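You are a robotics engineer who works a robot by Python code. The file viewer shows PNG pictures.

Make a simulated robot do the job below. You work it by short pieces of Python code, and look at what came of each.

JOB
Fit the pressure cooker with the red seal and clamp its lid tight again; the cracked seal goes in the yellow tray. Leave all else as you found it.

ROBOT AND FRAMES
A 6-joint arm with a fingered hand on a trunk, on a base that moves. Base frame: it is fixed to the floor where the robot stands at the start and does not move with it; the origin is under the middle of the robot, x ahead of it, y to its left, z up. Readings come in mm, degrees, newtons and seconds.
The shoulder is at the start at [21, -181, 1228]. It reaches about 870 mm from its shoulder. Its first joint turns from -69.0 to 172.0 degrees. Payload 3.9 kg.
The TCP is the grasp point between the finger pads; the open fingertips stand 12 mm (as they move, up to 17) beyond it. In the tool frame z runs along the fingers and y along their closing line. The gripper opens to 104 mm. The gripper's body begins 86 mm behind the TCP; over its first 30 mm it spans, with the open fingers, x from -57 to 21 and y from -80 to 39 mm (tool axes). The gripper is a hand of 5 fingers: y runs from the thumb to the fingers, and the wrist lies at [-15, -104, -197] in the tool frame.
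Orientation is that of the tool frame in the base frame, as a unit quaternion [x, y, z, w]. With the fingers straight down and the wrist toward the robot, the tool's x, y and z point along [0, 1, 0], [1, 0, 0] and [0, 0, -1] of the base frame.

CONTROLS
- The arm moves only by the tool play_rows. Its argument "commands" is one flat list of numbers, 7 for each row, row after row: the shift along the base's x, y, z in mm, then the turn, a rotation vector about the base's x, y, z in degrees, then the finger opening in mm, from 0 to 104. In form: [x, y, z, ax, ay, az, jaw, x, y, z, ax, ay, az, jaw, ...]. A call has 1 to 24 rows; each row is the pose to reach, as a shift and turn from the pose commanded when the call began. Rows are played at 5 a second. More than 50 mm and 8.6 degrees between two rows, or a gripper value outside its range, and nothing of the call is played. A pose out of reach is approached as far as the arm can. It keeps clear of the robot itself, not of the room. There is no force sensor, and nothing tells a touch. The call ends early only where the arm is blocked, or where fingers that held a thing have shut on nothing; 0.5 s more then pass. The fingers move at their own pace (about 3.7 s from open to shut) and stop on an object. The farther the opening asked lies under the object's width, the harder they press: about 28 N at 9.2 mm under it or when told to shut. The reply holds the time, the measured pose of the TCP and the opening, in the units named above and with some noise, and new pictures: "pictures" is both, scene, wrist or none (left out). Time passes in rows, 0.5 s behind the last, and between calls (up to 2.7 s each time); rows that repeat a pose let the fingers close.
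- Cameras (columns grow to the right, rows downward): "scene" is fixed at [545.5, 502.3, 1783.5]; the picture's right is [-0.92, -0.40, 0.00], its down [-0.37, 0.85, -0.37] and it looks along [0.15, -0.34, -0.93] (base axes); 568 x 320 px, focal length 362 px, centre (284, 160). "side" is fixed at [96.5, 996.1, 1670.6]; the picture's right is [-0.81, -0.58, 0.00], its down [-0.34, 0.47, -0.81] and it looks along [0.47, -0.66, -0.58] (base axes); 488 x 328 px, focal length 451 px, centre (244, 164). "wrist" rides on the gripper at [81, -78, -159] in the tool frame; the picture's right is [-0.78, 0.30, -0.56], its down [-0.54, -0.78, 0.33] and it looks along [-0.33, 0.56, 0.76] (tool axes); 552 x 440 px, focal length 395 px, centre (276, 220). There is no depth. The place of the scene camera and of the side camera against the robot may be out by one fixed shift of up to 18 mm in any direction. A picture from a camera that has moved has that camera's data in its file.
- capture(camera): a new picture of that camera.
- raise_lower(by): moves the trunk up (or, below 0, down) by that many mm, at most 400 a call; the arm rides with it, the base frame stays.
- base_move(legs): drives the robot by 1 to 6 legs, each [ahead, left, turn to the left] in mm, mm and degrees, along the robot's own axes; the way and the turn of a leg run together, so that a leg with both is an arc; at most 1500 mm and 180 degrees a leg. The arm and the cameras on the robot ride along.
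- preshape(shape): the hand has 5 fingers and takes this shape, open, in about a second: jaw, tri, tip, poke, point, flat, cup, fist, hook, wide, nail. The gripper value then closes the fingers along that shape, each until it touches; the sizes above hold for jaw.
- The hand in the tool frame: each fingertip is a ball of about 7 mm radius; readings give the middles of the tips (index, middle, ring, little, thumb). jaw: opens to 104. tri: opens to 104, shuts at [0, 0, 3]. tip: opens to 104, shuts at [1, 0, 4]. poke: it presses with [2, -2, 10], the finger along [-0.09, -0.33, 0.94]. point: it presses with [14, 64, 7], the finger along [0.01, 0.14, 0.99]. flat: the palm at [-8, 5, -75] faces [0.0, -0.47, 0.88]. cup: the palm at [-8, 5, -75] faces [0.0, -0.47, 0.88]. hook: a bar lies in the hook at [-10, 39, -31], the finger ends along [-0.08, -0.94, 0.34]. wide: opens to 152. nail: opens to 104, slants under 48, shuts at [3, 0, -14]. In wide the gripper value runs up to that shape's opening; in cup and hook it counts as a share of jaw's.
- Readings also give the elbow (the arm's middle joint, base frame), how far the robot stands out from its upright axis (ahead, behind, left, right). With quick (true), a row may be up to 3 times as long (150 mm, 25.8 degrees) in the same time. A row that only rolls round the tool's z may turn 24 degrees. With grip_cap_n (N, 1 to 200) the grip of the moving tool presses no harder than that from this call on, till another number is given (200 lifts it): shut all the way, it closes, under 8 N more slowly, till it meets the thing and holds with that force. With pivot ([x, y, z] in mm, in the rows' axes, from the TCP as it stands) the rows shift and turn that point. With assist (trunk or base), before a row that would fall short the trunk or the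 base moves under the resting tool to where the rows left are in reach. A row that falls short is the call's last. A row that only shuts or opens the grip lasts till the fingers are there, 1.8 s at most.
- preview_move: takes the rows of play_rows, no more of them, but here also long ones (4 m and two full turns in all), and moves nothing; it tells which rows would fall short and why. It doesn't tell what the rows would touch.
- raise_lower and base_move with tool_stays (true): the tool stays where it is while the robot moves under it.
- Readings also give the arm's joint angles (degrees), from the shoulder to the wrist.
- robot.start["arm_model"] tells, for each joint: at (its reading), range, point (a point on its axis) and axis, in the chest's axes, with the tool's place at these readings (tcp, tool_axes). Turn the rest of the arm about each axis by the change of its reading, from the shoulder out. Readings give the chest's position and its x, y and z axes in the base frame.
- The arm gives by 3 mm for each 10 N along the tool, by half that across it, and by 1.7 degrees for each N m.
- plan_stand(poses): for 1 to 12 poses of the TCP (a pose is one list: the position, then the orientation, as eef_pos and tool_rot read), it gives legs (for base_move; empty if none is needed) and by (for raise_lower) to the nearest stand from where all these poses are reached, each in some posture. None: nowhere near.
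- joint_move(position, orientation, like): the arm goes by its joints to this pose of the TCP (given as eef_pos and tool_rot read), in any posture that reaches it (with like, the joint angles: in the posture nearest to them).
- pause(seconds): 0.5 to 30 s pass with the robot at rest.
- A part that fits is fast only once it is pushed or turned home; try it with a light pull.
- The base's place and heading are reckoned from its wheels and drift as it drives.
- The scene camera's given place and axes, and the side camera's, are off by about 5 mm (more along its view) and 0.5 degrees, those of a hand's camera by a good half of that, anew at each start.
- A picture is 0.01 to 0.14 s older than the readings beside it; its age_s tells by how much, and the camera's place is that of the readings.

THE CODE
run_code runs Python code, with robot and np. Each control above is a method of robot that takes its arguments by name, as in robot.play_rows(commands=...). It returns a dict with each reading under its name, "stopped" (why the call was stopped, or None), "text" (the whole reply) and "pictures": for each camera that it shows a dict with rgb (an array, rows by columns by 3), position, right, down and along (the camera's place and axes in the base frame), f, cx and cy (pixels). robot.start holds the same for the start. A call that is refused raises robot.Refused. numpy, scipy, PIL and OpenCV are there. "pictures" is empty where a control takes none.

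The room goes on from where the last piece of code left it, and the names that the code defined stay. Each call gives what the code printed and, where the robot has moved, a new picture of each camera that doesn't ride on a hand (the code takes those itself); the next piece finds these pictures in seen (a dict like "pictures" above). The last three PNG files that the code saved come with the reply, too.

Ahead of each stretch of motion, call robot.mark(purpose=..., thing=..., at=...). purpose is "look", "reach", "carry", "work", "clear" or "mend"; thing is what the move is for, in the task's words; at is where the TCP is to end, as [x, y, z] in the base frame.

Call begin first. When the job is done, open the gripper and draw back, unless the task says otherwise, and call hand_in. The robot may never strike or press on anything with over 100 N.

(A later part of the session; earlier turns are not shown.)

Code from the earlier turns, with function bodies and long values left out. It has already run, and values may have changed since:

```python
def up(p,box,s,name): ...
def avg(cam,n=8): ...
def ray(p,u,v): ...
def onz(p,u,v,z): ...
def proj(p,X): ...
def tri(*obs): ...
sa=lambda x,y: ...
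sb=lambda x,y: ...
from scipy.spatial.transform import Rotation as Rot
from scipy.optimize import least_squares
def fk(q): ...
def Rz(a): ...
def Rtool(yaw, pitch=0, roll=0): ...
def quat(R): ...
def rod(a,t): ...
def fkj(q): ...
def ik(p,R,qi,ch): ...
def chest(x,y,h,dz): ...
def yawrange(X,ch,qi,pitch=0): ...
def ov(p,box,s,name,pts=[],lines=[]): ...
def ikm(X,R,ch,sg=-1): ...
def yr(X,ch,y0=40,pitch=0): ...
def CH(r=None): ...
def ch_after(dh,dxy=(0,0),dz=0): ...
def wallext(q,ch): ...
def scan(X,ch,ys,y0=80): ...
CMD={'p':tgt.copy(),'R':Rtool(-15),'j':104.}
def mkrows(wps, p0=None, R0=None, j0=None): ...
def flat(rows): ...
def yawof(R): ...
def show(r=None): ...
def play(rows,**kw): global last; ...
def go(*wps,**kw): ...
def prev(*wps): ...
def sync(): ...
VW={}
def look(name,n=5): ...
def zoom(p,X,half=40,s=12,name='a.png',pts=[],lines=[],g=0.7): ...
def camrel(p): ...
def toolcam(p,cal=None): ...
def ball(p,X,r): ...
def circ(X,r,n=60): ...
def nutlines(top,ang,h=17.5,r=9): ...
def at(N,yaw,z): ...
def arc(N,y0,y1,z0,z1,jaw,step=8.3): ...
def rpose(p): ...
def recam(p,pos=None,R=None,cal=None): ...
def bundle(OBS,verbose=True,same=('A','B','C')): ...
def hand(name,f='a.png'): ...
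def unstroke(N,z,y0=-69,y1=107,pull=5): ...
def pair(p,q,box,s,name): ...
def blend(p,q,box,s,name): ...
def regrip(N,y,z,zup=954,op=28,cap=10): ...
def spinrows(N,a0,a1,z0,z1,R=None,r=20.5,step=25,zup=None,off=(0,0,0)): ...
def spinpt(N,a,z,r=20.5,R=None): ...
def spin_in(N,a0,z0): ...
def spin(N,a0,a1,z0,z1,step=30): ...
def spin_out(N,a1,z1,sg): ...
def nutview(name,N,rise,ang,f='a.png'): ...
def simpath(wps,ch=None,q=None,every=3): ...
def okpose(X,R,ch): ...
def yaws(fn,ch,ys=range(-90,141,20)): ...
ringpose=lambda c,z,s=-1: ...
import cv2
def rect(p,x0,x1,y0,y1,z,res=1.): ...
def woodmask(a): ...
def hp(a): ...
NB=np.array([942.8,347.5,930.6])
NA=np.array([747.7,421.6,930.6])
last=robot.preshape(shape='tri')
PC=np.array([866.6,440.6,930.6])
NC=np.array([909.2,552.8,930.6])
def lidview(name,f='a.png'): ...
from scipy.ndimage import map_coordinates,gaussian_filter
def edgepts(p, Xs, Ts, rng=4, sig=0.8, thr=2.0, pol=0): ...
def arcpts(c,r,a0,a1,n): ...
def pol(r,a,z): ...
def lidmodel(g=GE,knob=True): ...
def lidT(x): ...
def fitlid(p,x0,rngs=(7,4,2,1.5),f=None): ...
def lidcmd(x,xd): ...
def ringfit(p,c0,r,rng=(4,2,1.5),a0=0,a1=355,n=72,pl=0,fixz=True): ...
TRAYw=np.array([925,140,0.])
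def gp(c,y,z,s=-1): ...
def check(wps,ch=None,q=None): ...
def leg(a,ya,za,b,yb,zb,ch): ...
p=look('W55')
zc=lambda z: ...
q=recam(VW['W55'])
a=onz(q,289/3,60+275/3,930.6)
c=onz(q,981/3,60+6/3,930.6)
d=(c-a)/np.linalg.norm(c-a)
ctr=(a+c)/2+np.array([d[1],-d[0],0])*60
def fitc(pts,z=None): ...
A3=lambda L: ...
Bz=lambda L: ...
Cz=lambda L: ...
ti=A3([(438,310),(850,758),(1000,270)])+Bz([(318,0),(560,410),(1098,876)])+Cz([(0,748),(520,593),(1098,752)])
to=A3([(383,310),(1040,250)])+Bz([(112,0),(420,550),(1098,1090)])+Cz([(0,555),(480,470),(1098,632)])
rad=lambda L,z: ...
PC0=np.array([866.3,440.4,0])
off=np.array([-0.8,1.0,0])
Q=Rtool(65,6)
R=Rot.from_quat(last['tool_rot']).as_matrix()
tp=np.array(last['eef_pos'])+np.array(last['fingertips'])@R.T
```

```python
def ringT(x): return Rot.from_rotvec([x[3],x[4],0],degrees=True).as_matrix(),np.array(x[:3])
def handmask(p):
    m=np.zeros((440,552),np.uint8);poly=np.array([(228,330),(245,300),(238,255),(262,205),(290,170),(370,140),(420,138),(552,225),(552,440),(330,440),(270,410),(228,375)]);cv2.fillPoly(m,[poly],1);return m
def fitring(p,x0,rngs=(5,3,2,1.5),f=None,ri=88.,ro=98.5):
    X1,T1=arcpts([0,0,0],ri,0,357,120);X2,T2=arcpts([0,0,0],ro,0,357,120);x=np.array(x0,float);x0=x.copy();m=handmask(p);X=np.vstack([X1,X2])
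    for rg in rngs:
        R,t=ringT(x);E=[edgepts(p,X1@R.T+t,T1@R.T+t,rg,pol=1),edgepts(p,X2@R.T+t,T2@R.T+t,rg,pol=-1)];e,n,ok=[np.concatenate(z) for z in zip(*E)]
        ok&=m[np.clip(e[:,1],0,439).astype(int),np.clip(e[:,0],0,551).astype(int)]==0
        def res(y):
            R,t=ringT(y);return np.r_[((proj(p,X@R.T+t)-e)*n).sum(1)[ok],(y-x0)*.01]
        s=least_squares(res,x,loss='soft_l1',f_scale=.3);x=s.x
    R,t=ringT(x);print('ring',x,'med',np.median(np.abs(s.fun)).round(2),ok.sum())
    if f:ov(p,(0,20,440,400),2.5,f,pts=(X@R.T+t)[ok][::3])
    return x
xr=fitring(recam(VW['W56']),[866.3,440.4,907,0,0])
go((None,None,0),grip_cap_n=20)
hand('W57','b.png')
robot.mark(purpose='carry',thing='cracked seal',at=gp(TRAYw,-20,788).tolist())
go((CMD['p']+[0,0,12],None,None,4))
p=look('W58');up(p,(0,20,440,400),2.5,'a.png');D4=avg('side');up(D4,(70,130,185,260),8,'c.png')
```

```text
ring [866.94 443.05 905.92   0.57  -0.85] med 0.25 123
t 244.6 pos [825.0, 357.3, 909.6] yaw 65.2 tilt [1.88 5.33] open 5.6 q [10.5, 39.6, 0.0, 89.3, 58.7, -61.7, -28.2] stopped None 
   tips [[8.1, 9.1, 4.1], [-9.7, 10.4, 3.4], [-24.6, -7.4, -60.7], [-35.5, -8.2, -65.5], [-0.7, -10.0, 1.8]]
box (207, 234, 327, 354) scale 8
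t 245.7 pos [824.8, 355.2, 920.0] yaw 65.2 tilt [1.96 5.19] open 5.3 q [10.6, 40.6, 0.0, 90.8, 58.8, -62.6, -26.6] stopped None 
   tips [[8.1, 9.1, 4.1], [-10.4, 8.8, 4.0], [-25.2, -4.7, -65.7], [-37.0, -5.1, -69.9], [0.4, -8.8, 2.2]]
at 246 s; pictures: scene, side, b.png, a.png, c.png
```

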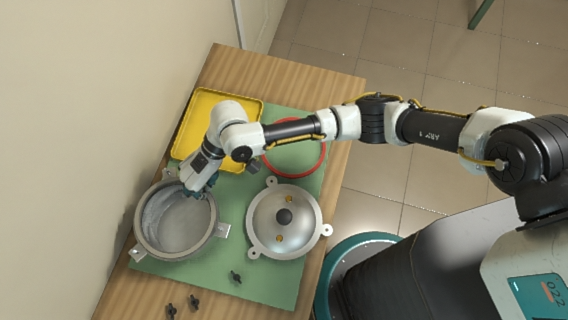

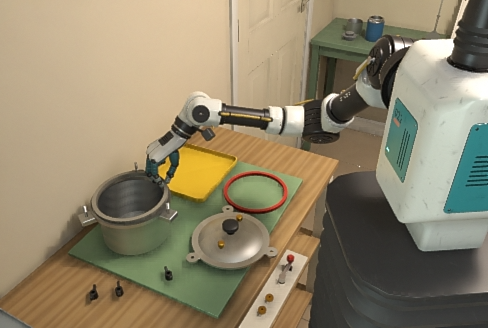

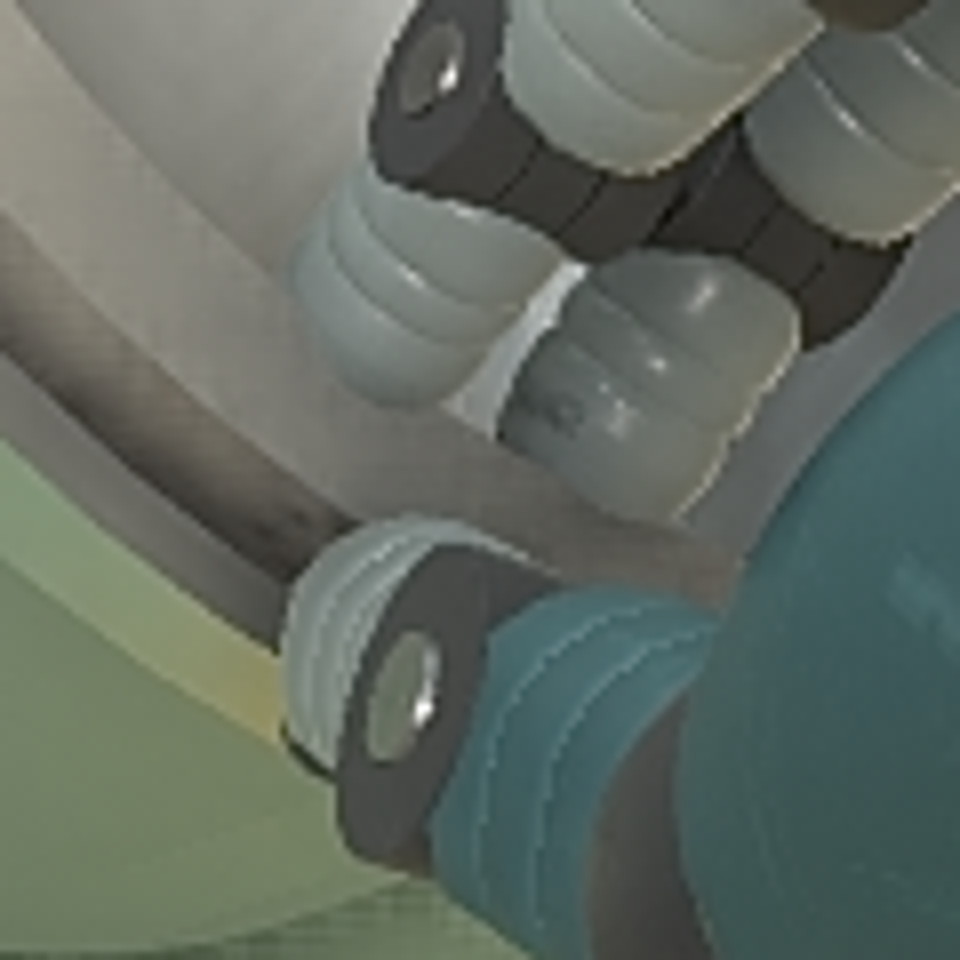

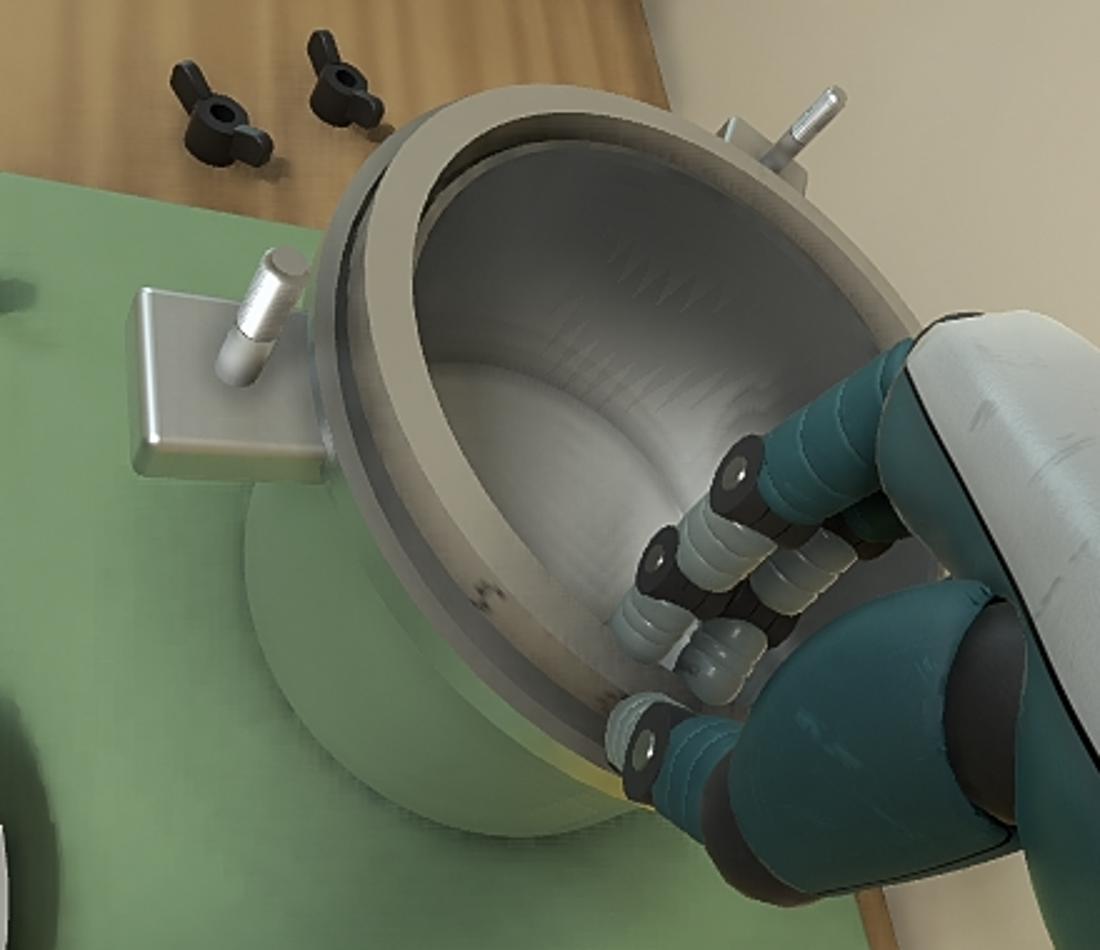

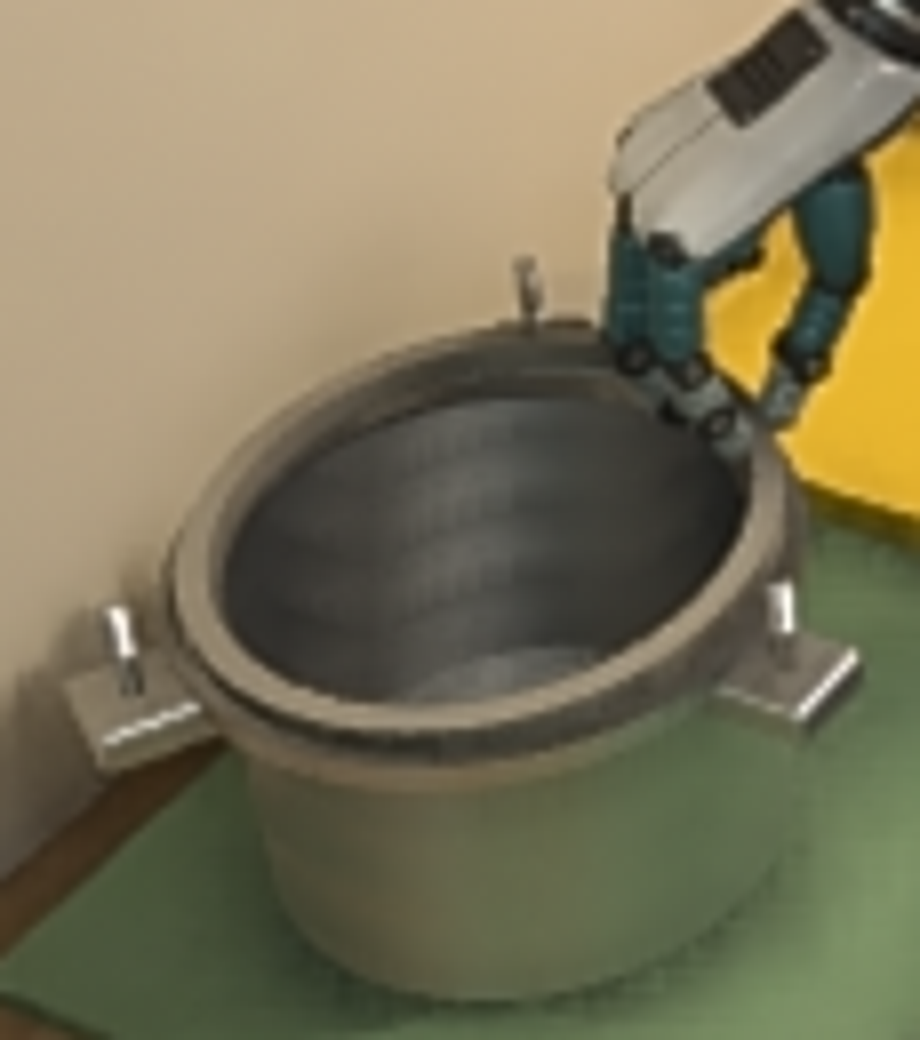

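```python
def ringguess(p,droop,yaw=None):
    pos,R=rpose(p);y=yawof(R) if yaw is None else yaw;e=Rz(y)[:,0];ax=Rz(y)[:,1]
    g=pos+R@[0,0,3];c=g+93.3*(e*np.cos(np.radians(droop))-np.array([0,0,1])*np.sin(np.radians(droop)))
    return np.r_[c,ax[:2]*droop]
def ringlines(x):
    R,t=ringT(x);return [np.array(circ([0,0,0],r))@R.T+t for r in(88,98.5)]
go((CMD['p']+[0,0,26],Rtool(65,10),None,5))
p=look('W59');up(p,(0,20,440,400),2.5,'a.png');D4=avg('side');up(D4,(70,120,185,250),8,'c.png')
```

```text
t 247.3 pos [826.7, 357.3, 945.5] yaw 65.1 tilt [3.72 8.88] open 4.3 q [7.8, 45.0, 0.0, 95.1, 63.4, -58.0, -24.2] stopped None 
   tips [[11.3, 10.7, 5.3], [-10.0, 10.3, 5.0], [-25.2, -4.7, -65.7], [-37.0, -5.1, -69.9], [0.2, -8.3, 2.6]]
at 247 s; pictures: scene, side, a.png, c.png
```

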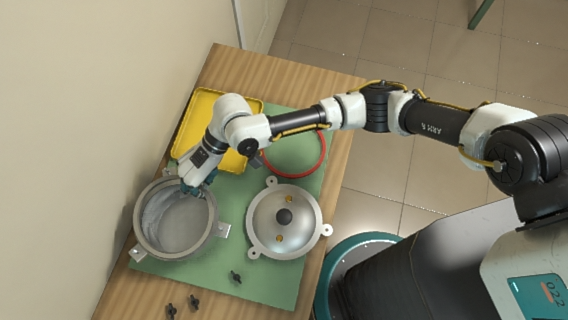

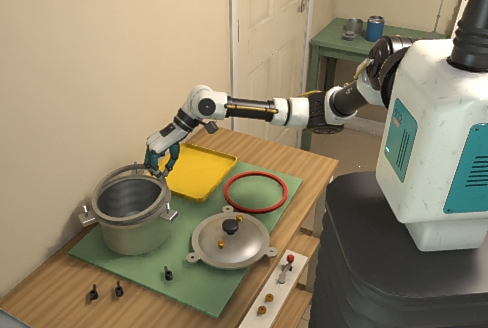

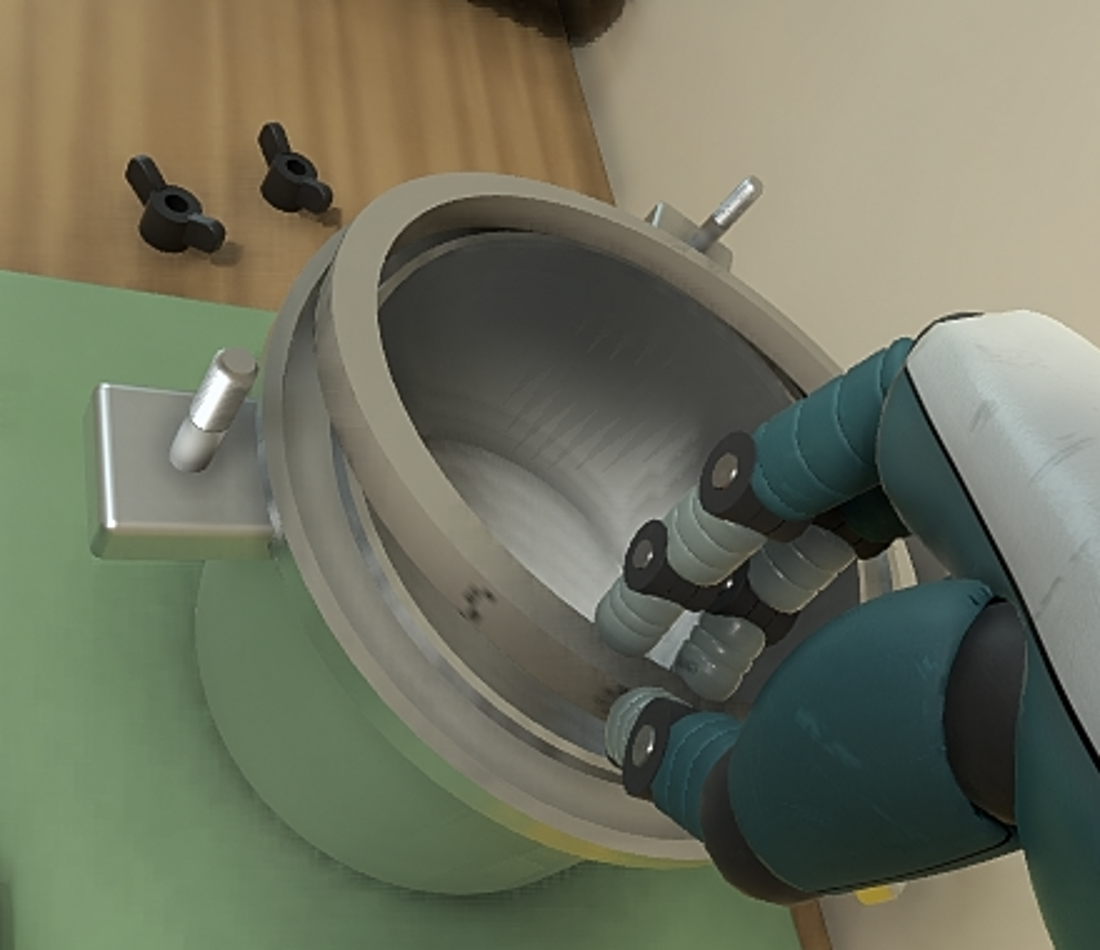

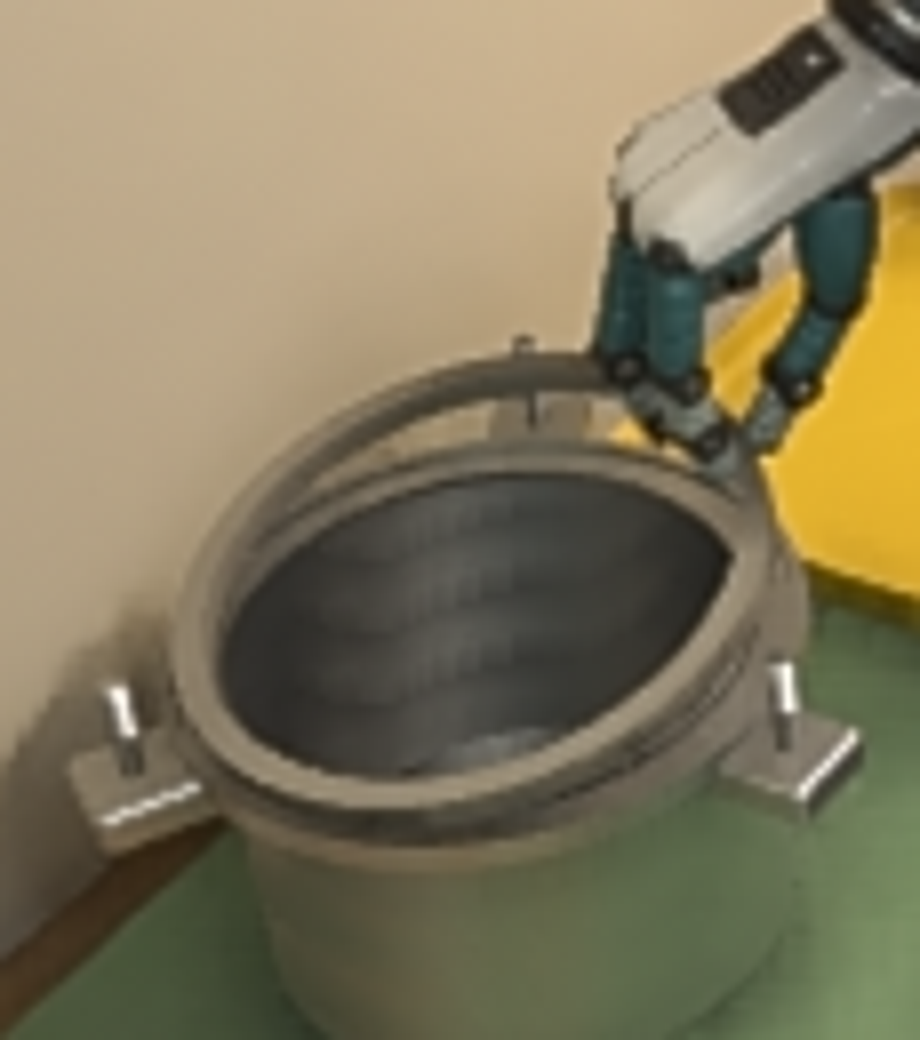

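```python
def ringscore(p,x,m=handmask(None)):
    R,t=ringT(x);im=gaussian_filter(np.asarray(p['rgb']).mean(2),.7) if 'g' not in p else p['g'];p['g']=im;s=0
    def val(r):
        uv=proj(p,arcpts([0,0,0],r,0,357,120)[0]@R.T+t);ok=(m[np.clip(uv[:,1],0,439).astype(int),np.clip(uv[:,0],0,551).astype(int)]==0)
        return map_coordinates(im,[uv[:,1]-.5,uv[:,0]-.5],order=1,mode='nearest'),ok
    (a,o1),(b,_),(c,_),(d,o2)=val(86.8),val(89.2),val(97.3),val(99.7)
    return (np.clip(b-a,-30,30)*o1).sum()+(np.clip(c-d,-30,30)*o2).sum()
def findring(p,f=None):
    q=recam(p);y0=yawof(rpose(p)[1])
    best=max(((ringscore(q,ringguess(p,d,y0+dy)),d,dy) for d in np.arange(-10,45,.7) for dy in(-4,-3,-2,-1,0,1,2,3,4)));print(best)
    x=fitring(q,ringguess(p,best[1],y0+best[2]),(3,2,1.5),f);R,t=ringT(x);Z=(np.array(circ([0,0,0],93))@R.T+t)[:,2]
    print('top z min/max',Z.min().round(1),Z.max().round(1),'droop',np.hypot(*x[3:]).round(1));return x
for v in('W58','W59'):xr=findring(VW[v],'a.png')
```

```text
(np.float64(2526.6088880605466), np.float64(3.2999999999999865), 0)
ring [865.01 443.11 910.15  -3.07  -0.57] med 0.26 118
top z min/max 905.1 915.2 droop 3.1
(np.float64(1272.1930774787716), np.float64(13.099999999999977), 1)
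ring [868.5  451.92 909.85 -10.19   4.19] med 0.34 84
top z min/max 892.1 927.6 droop 11.0
at 247 s; pictures: a.png
```

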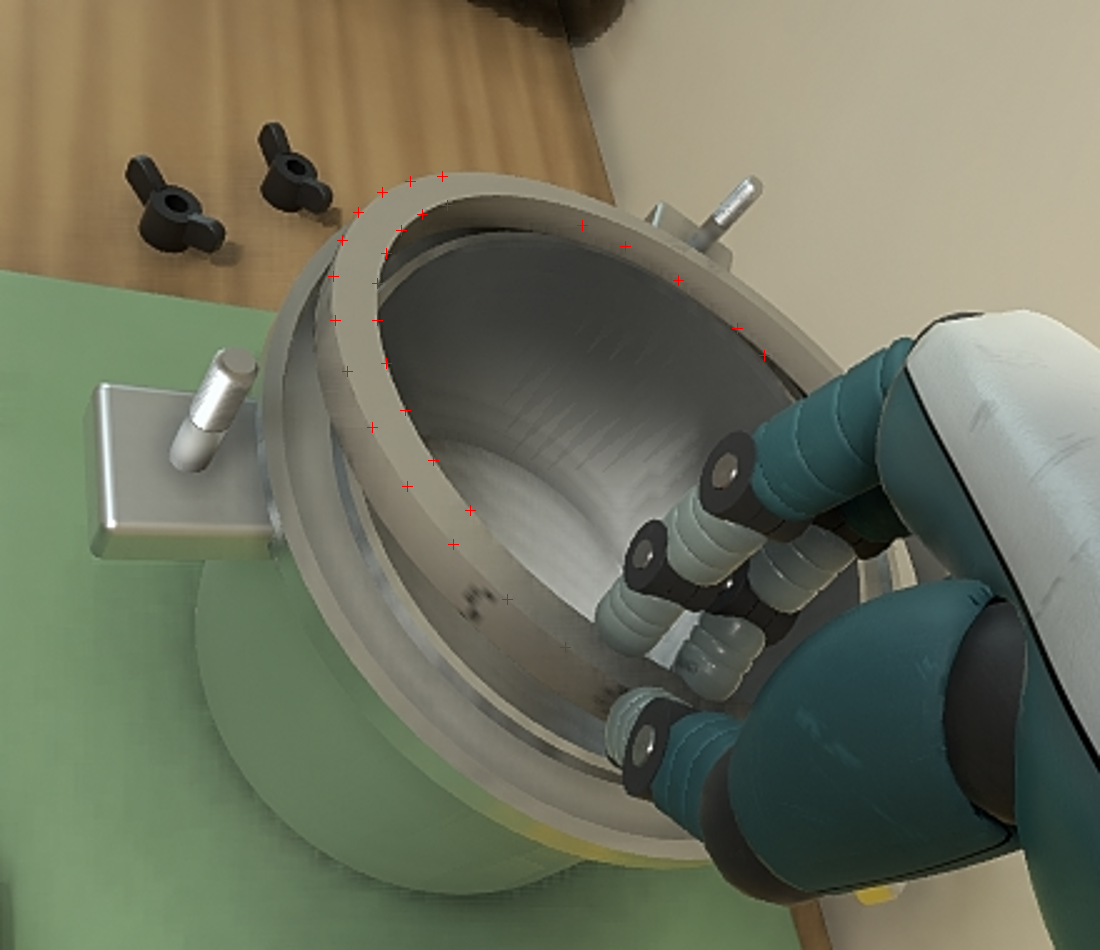

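```python
go((CMD['p']+[1.5,3,25],None,0,4),grip_cap_n=200)
p=look('W60');up(p,(0,20,440,400),2.5,'a.png');D4=avg('side');up(D4,(70,120,185,250),8,'c.png')
```

```text
t 249.0 pos [828.1, 358.0, 972.2] yaw 65.2 tilt [3.46 8.83] open 2.7 q [8.5, 47.4, 0.0, 97.5, 64.5, -59.6, -21.3] stopped None 
   tips [[7.8, 3.7, 1.4], [-9.8, 10.1, 5.7], [-25.2, -4.7, -65.7], [-37.0, -5.1, -69.9], [-1.2, -8.2, 1.9]]
at 249 s; pictures: scene, side, a.png, c.png
```

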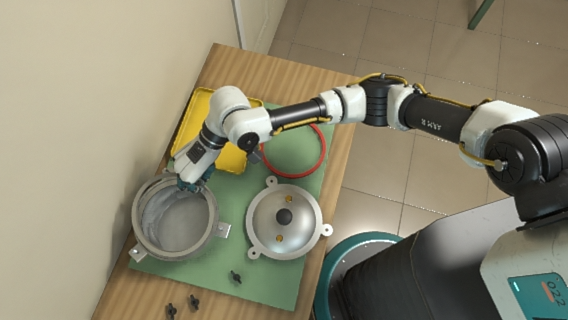

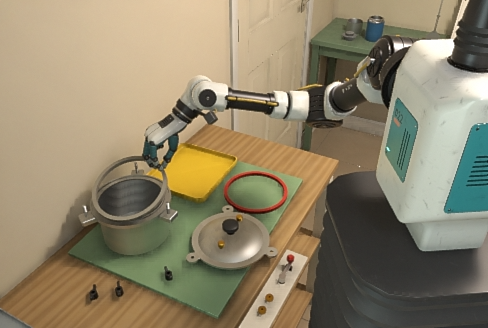

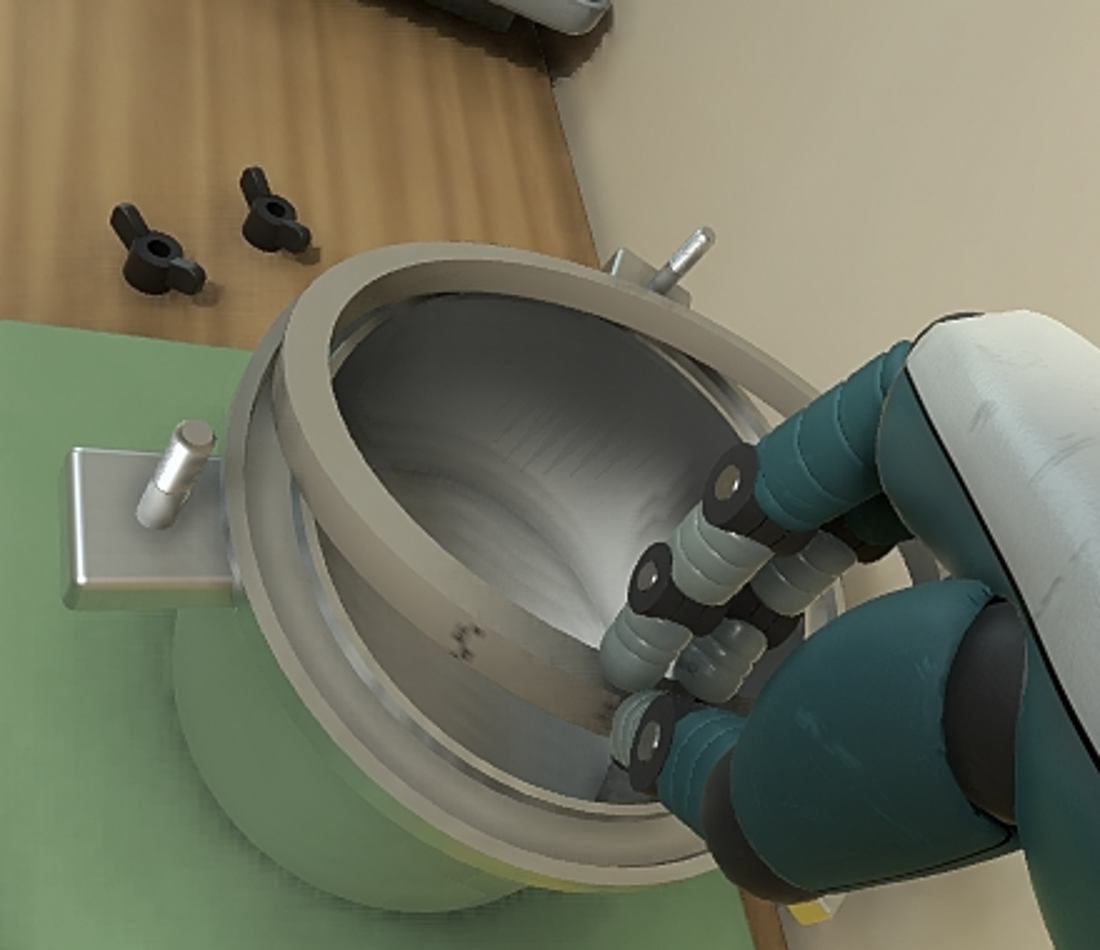

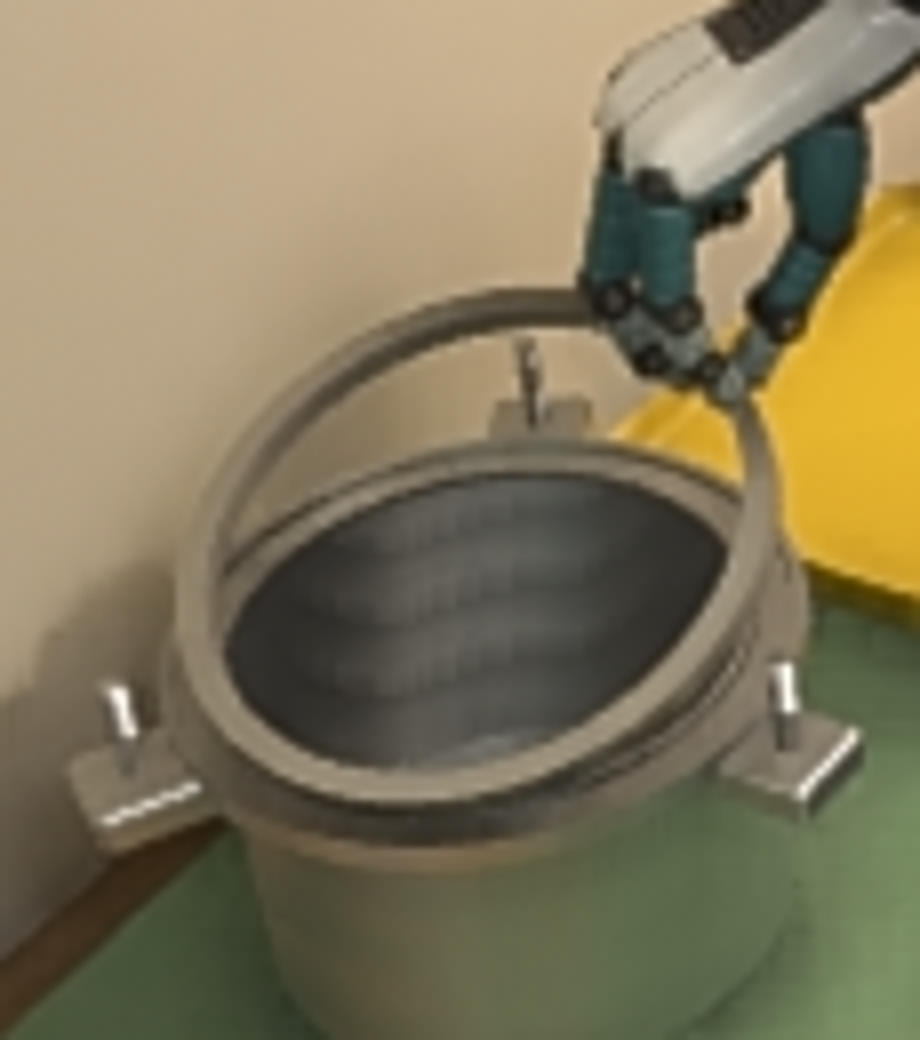

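```python
G2=PC0+pol(107.3,246.5,0)
robot.mark(purpose='mend',thing='cracked seal',at=(G2+[0,0,908]).tolist())
go((PC0+pol(97,245.5,945)+off,Rtool(66,8),None,8),(G2+[0,0,923]+off,Rtool(66.5,6),None,7),(G2+[0,0,915.5]+off,None,None,3))
print(last['eef_pos']-CMD['p'])
p=look('W61');up(p,(0,20,440,400),2.5,'a.png');D4=avg('side');up(D4,(70,120,185,250),8,'c.png')
```

```text
time: 252.1
eef_pos: [825.4, 342.3, 921.3]
tool_rot: [0.203, 0.978, 0.053, 0.01]
opening: 1.7
shape: tri
fingertips: [[10.4, 3.4, 3.7], [-9.6, 4.1, 2.8], [-24.8, -5.9, -61.9], [-35.6, -7.0, -66.8], [-1.2, -4.1, 1.2]]
joint angles: [8.6, 43.5, 0.0, 91.2, 63.0, -60.5, -28.6]
elbow: [504.5, 81.8, 1099.2]
joints allow a turn about the tool's z of: [200.0, -80.0]
trunk travel left (down, up): [-437.0, 20.0]
robot x, y, heading: [182.4, 338.6, 40.8]
stands out: [535.0, 301.0, 284.0, 535.0]
chest position: [162.6, 317.9, 1334.2]
chest axes: [[0.7578, 0.6525, -0.002], [-0.6525, 0.7578, 0.0037], [0.0039, -0.0015, 1.0]]
stopped in row 11: the held thing left the tool; the commanded pose is now the measured one
Traceback (most recent call last):
  File "code80", line 4, in <module>
    go((PC0+pol(97,245.5,945)+off,Rtool(66,8),None,8),(G2+[0,0,923]+off,Rtool(66.5,6),None,7),(G2+[0,0,915.5]+off,None,None,3))
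    ~~^^^^^^^^^^^^^^^^^^^^^^^^^^^^^^^^^^^^^^^^^^^^^^^^^^^^^^^^^^^^^^^^^^^^^^^^^^^^^^^^^^^^^^^^^^^^^^^^^^^^^^^^^^^^^^^^^^^^^^^^^
  File "code15", line 31, in go
    def go(*wps,**kw): return play(mkrows(wps),**kw)
                              ~~~~^^^^^^^^^^^^^^^^^^
  File "code15", line 29, in play
    print(r['text']);raise RuntimeError('stopped or off')
                     ^^^^^^^^^^^^^^^^^^^^^^^^^^^^^^^^^^^^
RuntimeError: stopped or off
at 252 s; pictures: scene, side
```

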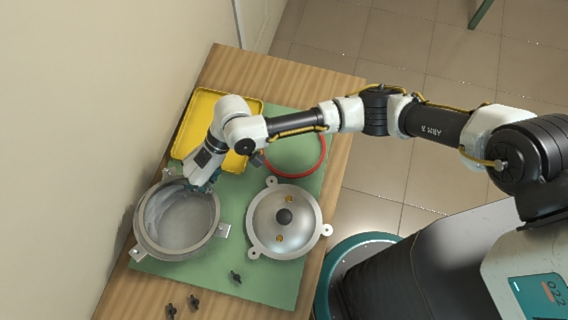

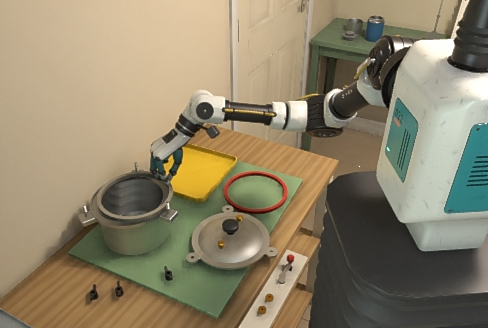

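```python
sync();CMD['j']=0
p=look('W61');q=recam(p)
def searchring(q,x0,span=(8,8,0,1.5,1.5),n=3000):
    rs=np.random.RandomState(0);best=np.array(x0,float);bs=ringscore(q,best);span=np.array(span,float)
    for i in range(n):
        c=(np.array(x0)+span*rs.uniform(-1,1,5)) if i<n/2 else best+span*.12*rs.randn(5)
        s=ringscore(q,c)
        if s>bs:best,bs=c,s
    print('search',best,round(bs));return best
xr=searchring(q,np.r_[PC0[:2]+pol(13,246,0)[:2],909,0,0],(10,10,0,2,2))
ov(q,(0,20,440,400),2.5,'a.png',lines=ringlines(xr));D4=avg('side');up(D4,(70,120,185,250),8,'c.png');S5=avg('scene');up(S5,(120,155,240,275),8,'b.png')
d=xr[:2]-PC0[:2];print(np.linalg.norm(d),np.degrees(np.arctan2(d[1],d[0])))
```

```text
search [859.74 430.32 909.     0.2   -1.19] 3108
12.027191941973669 -123.0293226159978
at 252 s; pictures: a.png, c.png, b.png
```

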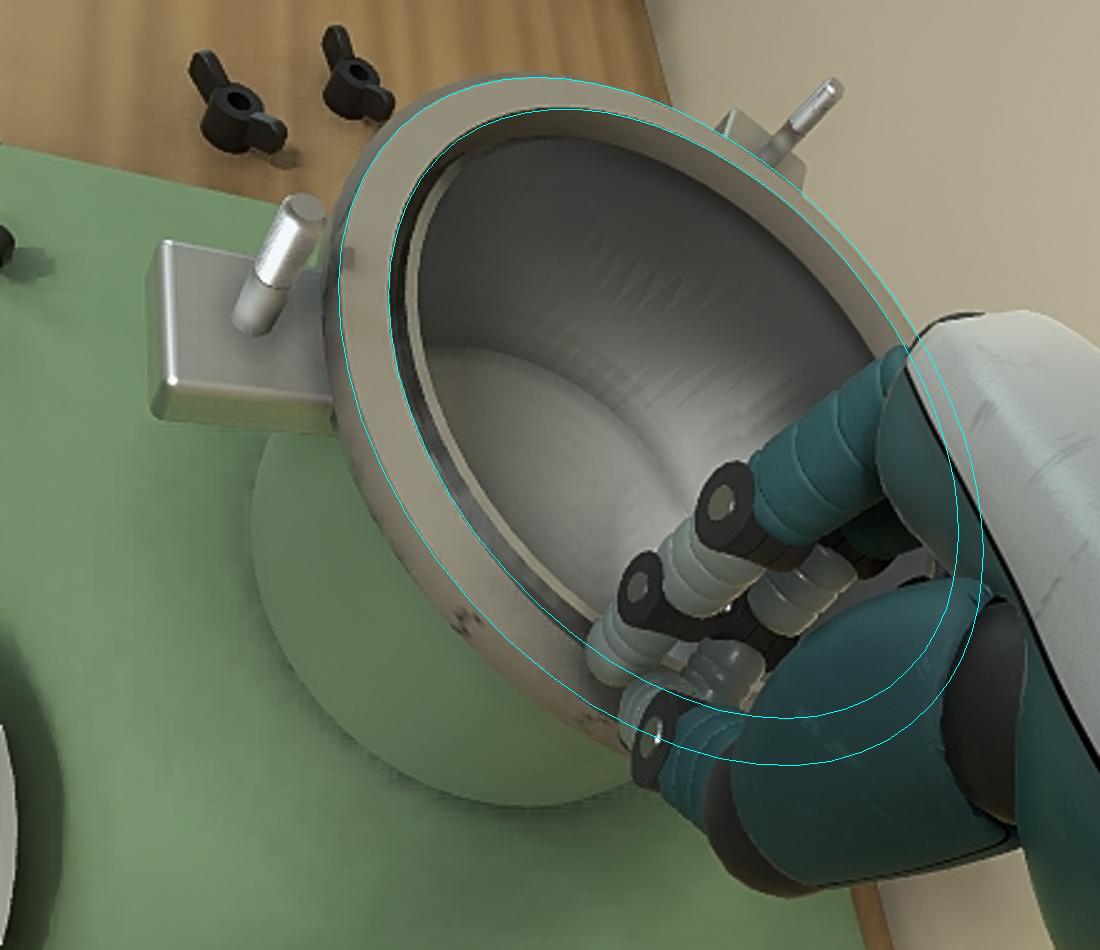

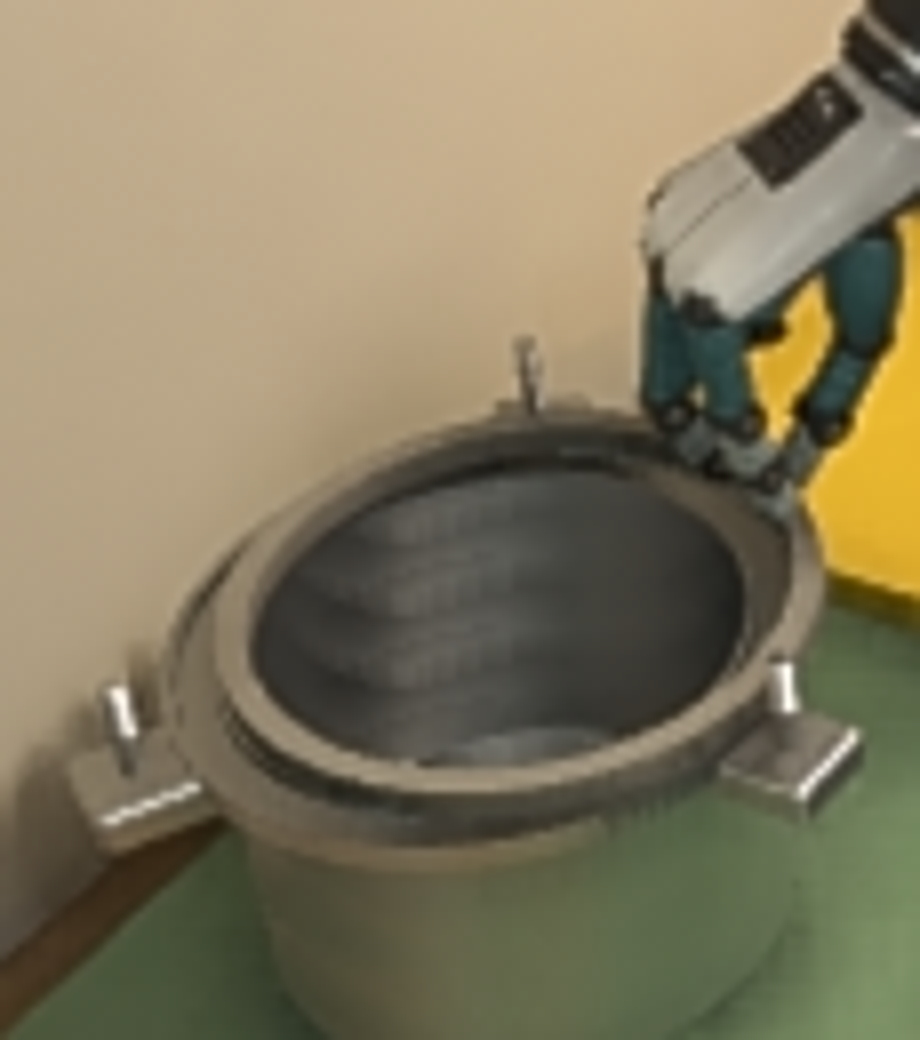

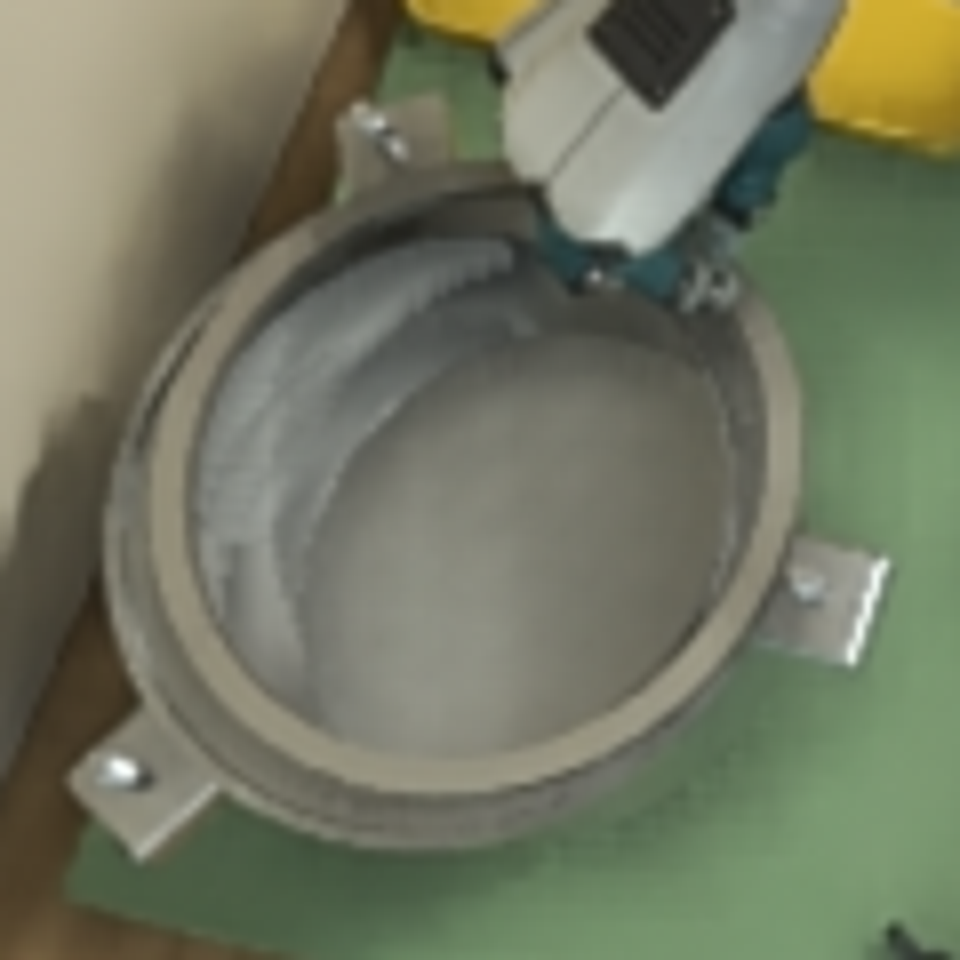

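```python
xr=searchring(q,[859.7,429,910,0,0],(4,5,4,0,0))
GR=gp(xr,66,0);print(GR)
robot.mark(purpose='reach',thing='cracked seal',at=(GR+[0,0,908]).tolist())
off=np.array([0,0.5,0])
go((None,None,22),(GR+[0,0,908]+off,Rtool(66,6),None,4))
def tipsrel(c):
    R=Rot.from_quat(last['tool_rot']).as_matrix();tp=np.array(last['eef_pos'])+np.array(last['fingertips'])@R.T
    print('r,z',[(round(float(np.linalg.norm(x[:2]-c[:2])),1),round(float(x[2]),1)) for x in tp[[0,1,4]]],'read-cmd',last['eef_pos']-CMD['p'])
tipsrel(xr);hand('W62','a.png')
go((None,None,0),grip_cap_n=24);tipsrel(xr);hand('W63','b.png');
```

```text
search [858.84 425.72 912.5    0.     0.  ] 3155
[820.81 340.3    0.  ]
t 254.3 pos [820.3, 342.0, 907.6] yaw 66.0 tilt [2.31 5.36] open 20.6 q [7.2, 42.5, 0.0, 91.1, 61.6, -59.2, -28.7] stopped None 
   tips [[8.9, 18.3, 3.9], [-9.4, 18.4, 4.2], [-23.7, -8.0, -54.8], [-35.5, -8.2, -61.4], [-0.3, -18.3, 3.3]]
r,z [(74.2, 905.6), (73.9, 905.3), (110.0, 902.5)] read-cmd [-0.51  1.2  -0.4 ]
box (207, 234, 327, 354) scale 8
t 255.8 pos [820.6, 344.0, 909.2] yaw 66.2 tilt [2.35 5.59] open 3.6 q [7.4, 42.5, 0.0, 91.0, 62.0, -59.2, -28.9] stopped None 
   tips [[7.2, 7.6, 3.3], [-14.5, 9.2, 4.1], [-25.4, -7.0, -61.4], [-36.5, -8.0, -66.6], [-1.6, -9.7, 2.0]]
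r,z [(82.8, 906.7), (81.6, 906.1), (99.6, 906.2)] read-cmd [-0.21  3.2   1.2 ]
box (207, 234, 327, 354) scale 8
at 256 s; pictures: scene, side, a.png, b.png
```

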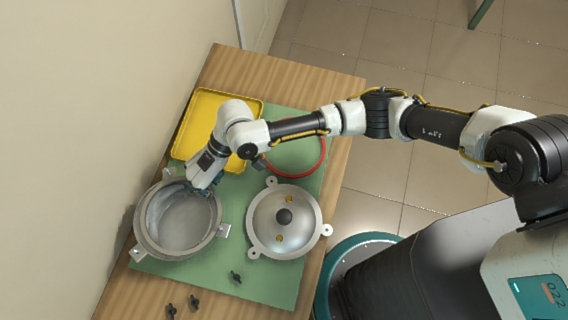

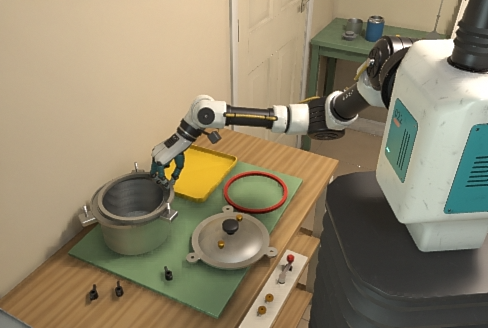

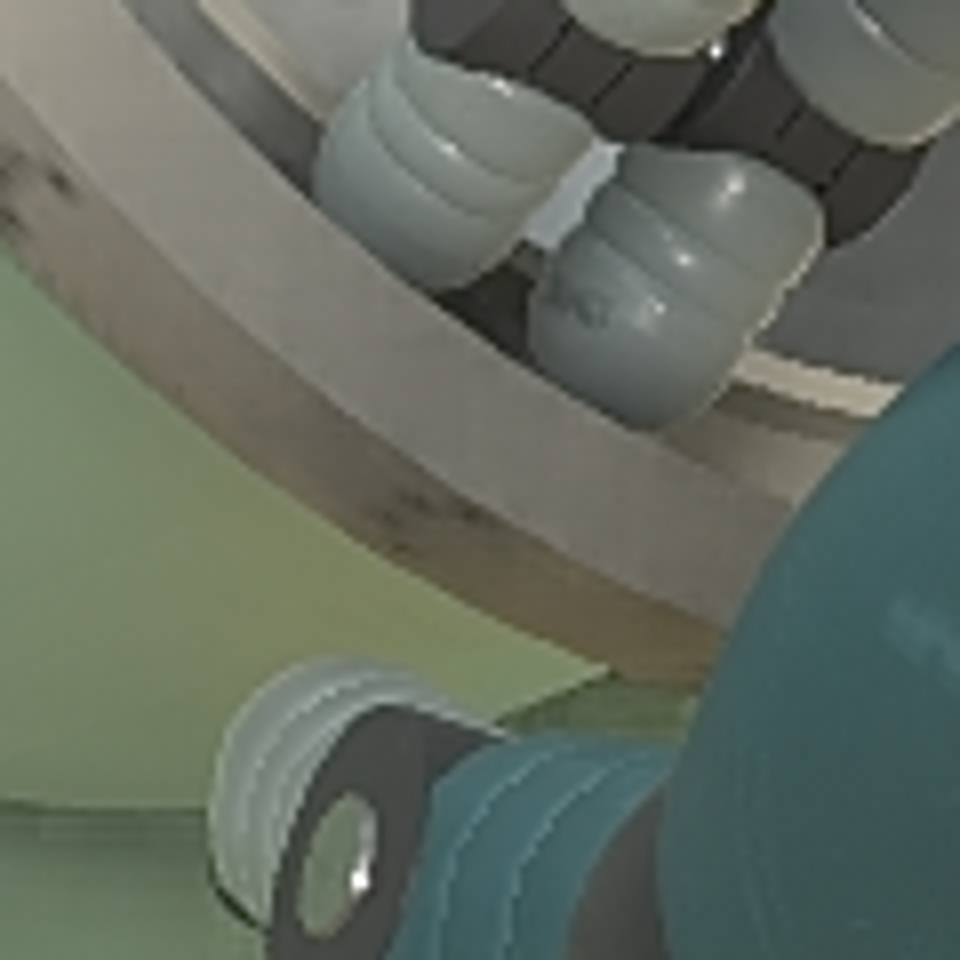

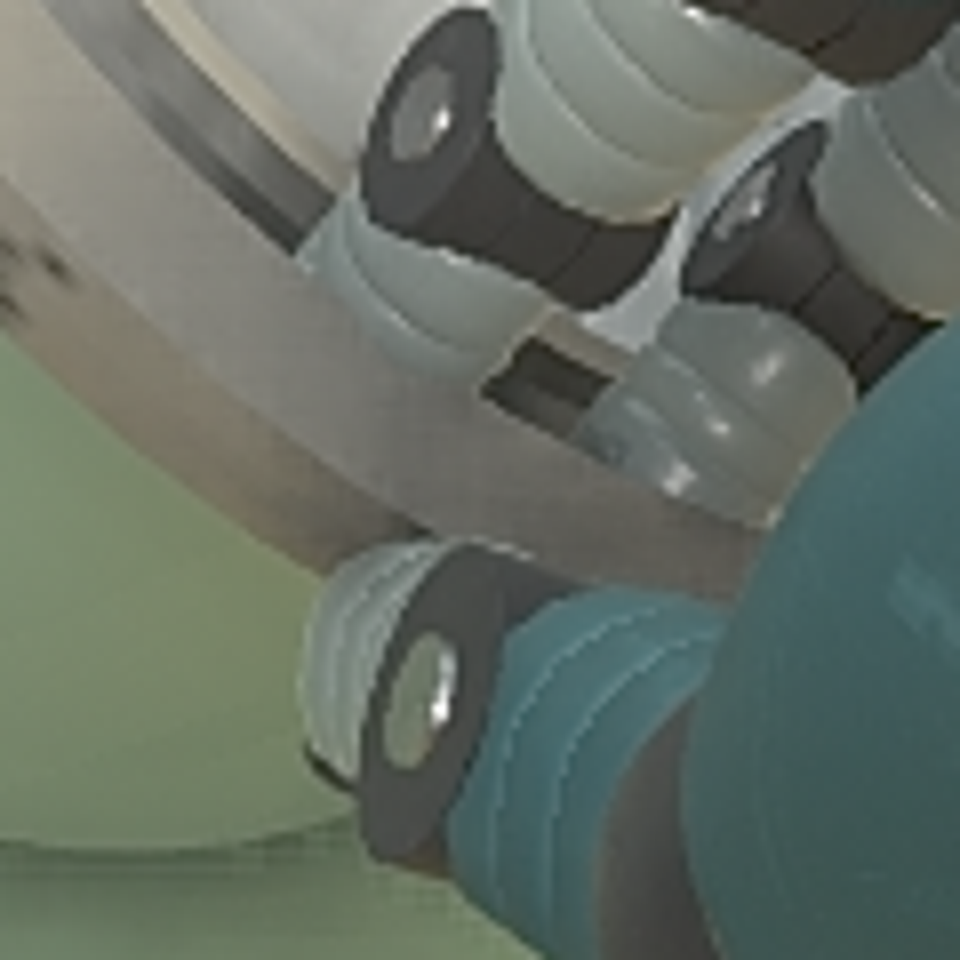

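```python
robot.mark(purpose='carry',thing='cracked seal',at=gp(TRAYw,-20,788).tolist())
go((CMD['p']+[2,6,45],Rtool(66,8),None,6))
p=look('W64');q=recam(p)
def findring(p,f='a.png',d0=5):
    q=recam(p);y0=yawof(rpose(p)[1])
    best=max(((ringscore(q,ringguess(p,d,y0+dy)+[0,0,dz,0,0]),d,dy,dz) for d in np.arange(-10,30,.7) for dy in(-4,-2,0,2,4) for dz in(3,6)))
    x=searchring(q,ringguess(p,best[1],y0+best[2])+[0,0,best[3],0,0],(4,4,3,2.5,2.5));x=searchring(q,x,(3,3,3,1,1))
    R,t=ringT(x);Z=(np.array(circ([0,0,0],93))@R.T+t)[:,2];print('top z min/max',Z.min().round(1),Z.max().round(1),'droop',np.hypot(*x[3:]).round(1))
    if f:ov(q,(0,20,440,400),2.5,f,lines=ringlines(x))
    return x
xr=findring(p);D4=avg('side');up(D4,(70,120,185,250),8,'c.png')
```

```text
t 258.0 pos [821.7, 346.2, 952.7] yaw 65.8 tilt [2.97 7.31] open 1.5 q [6.9, 47.0, 0.0, 96.4, 64.5, -59.2, -23.5] stopped None 
   tips [[10.6, 6.4, 4.0], [-5.9, 9.1, 5.1], [-25.3, -4.8, -66.0], [-38.0, -6.2, -70.0], [-1.6, -9.7, 2.0]]
search [862.13 430.38 934.09 -11.22   5.32] 965
search [862.53 431.5  933.02 -11.07   5.07] 974
top z min/max 913.4 952.6 droop 12.2
at 258 s; pictures: scene, side, a.png, c.png
```

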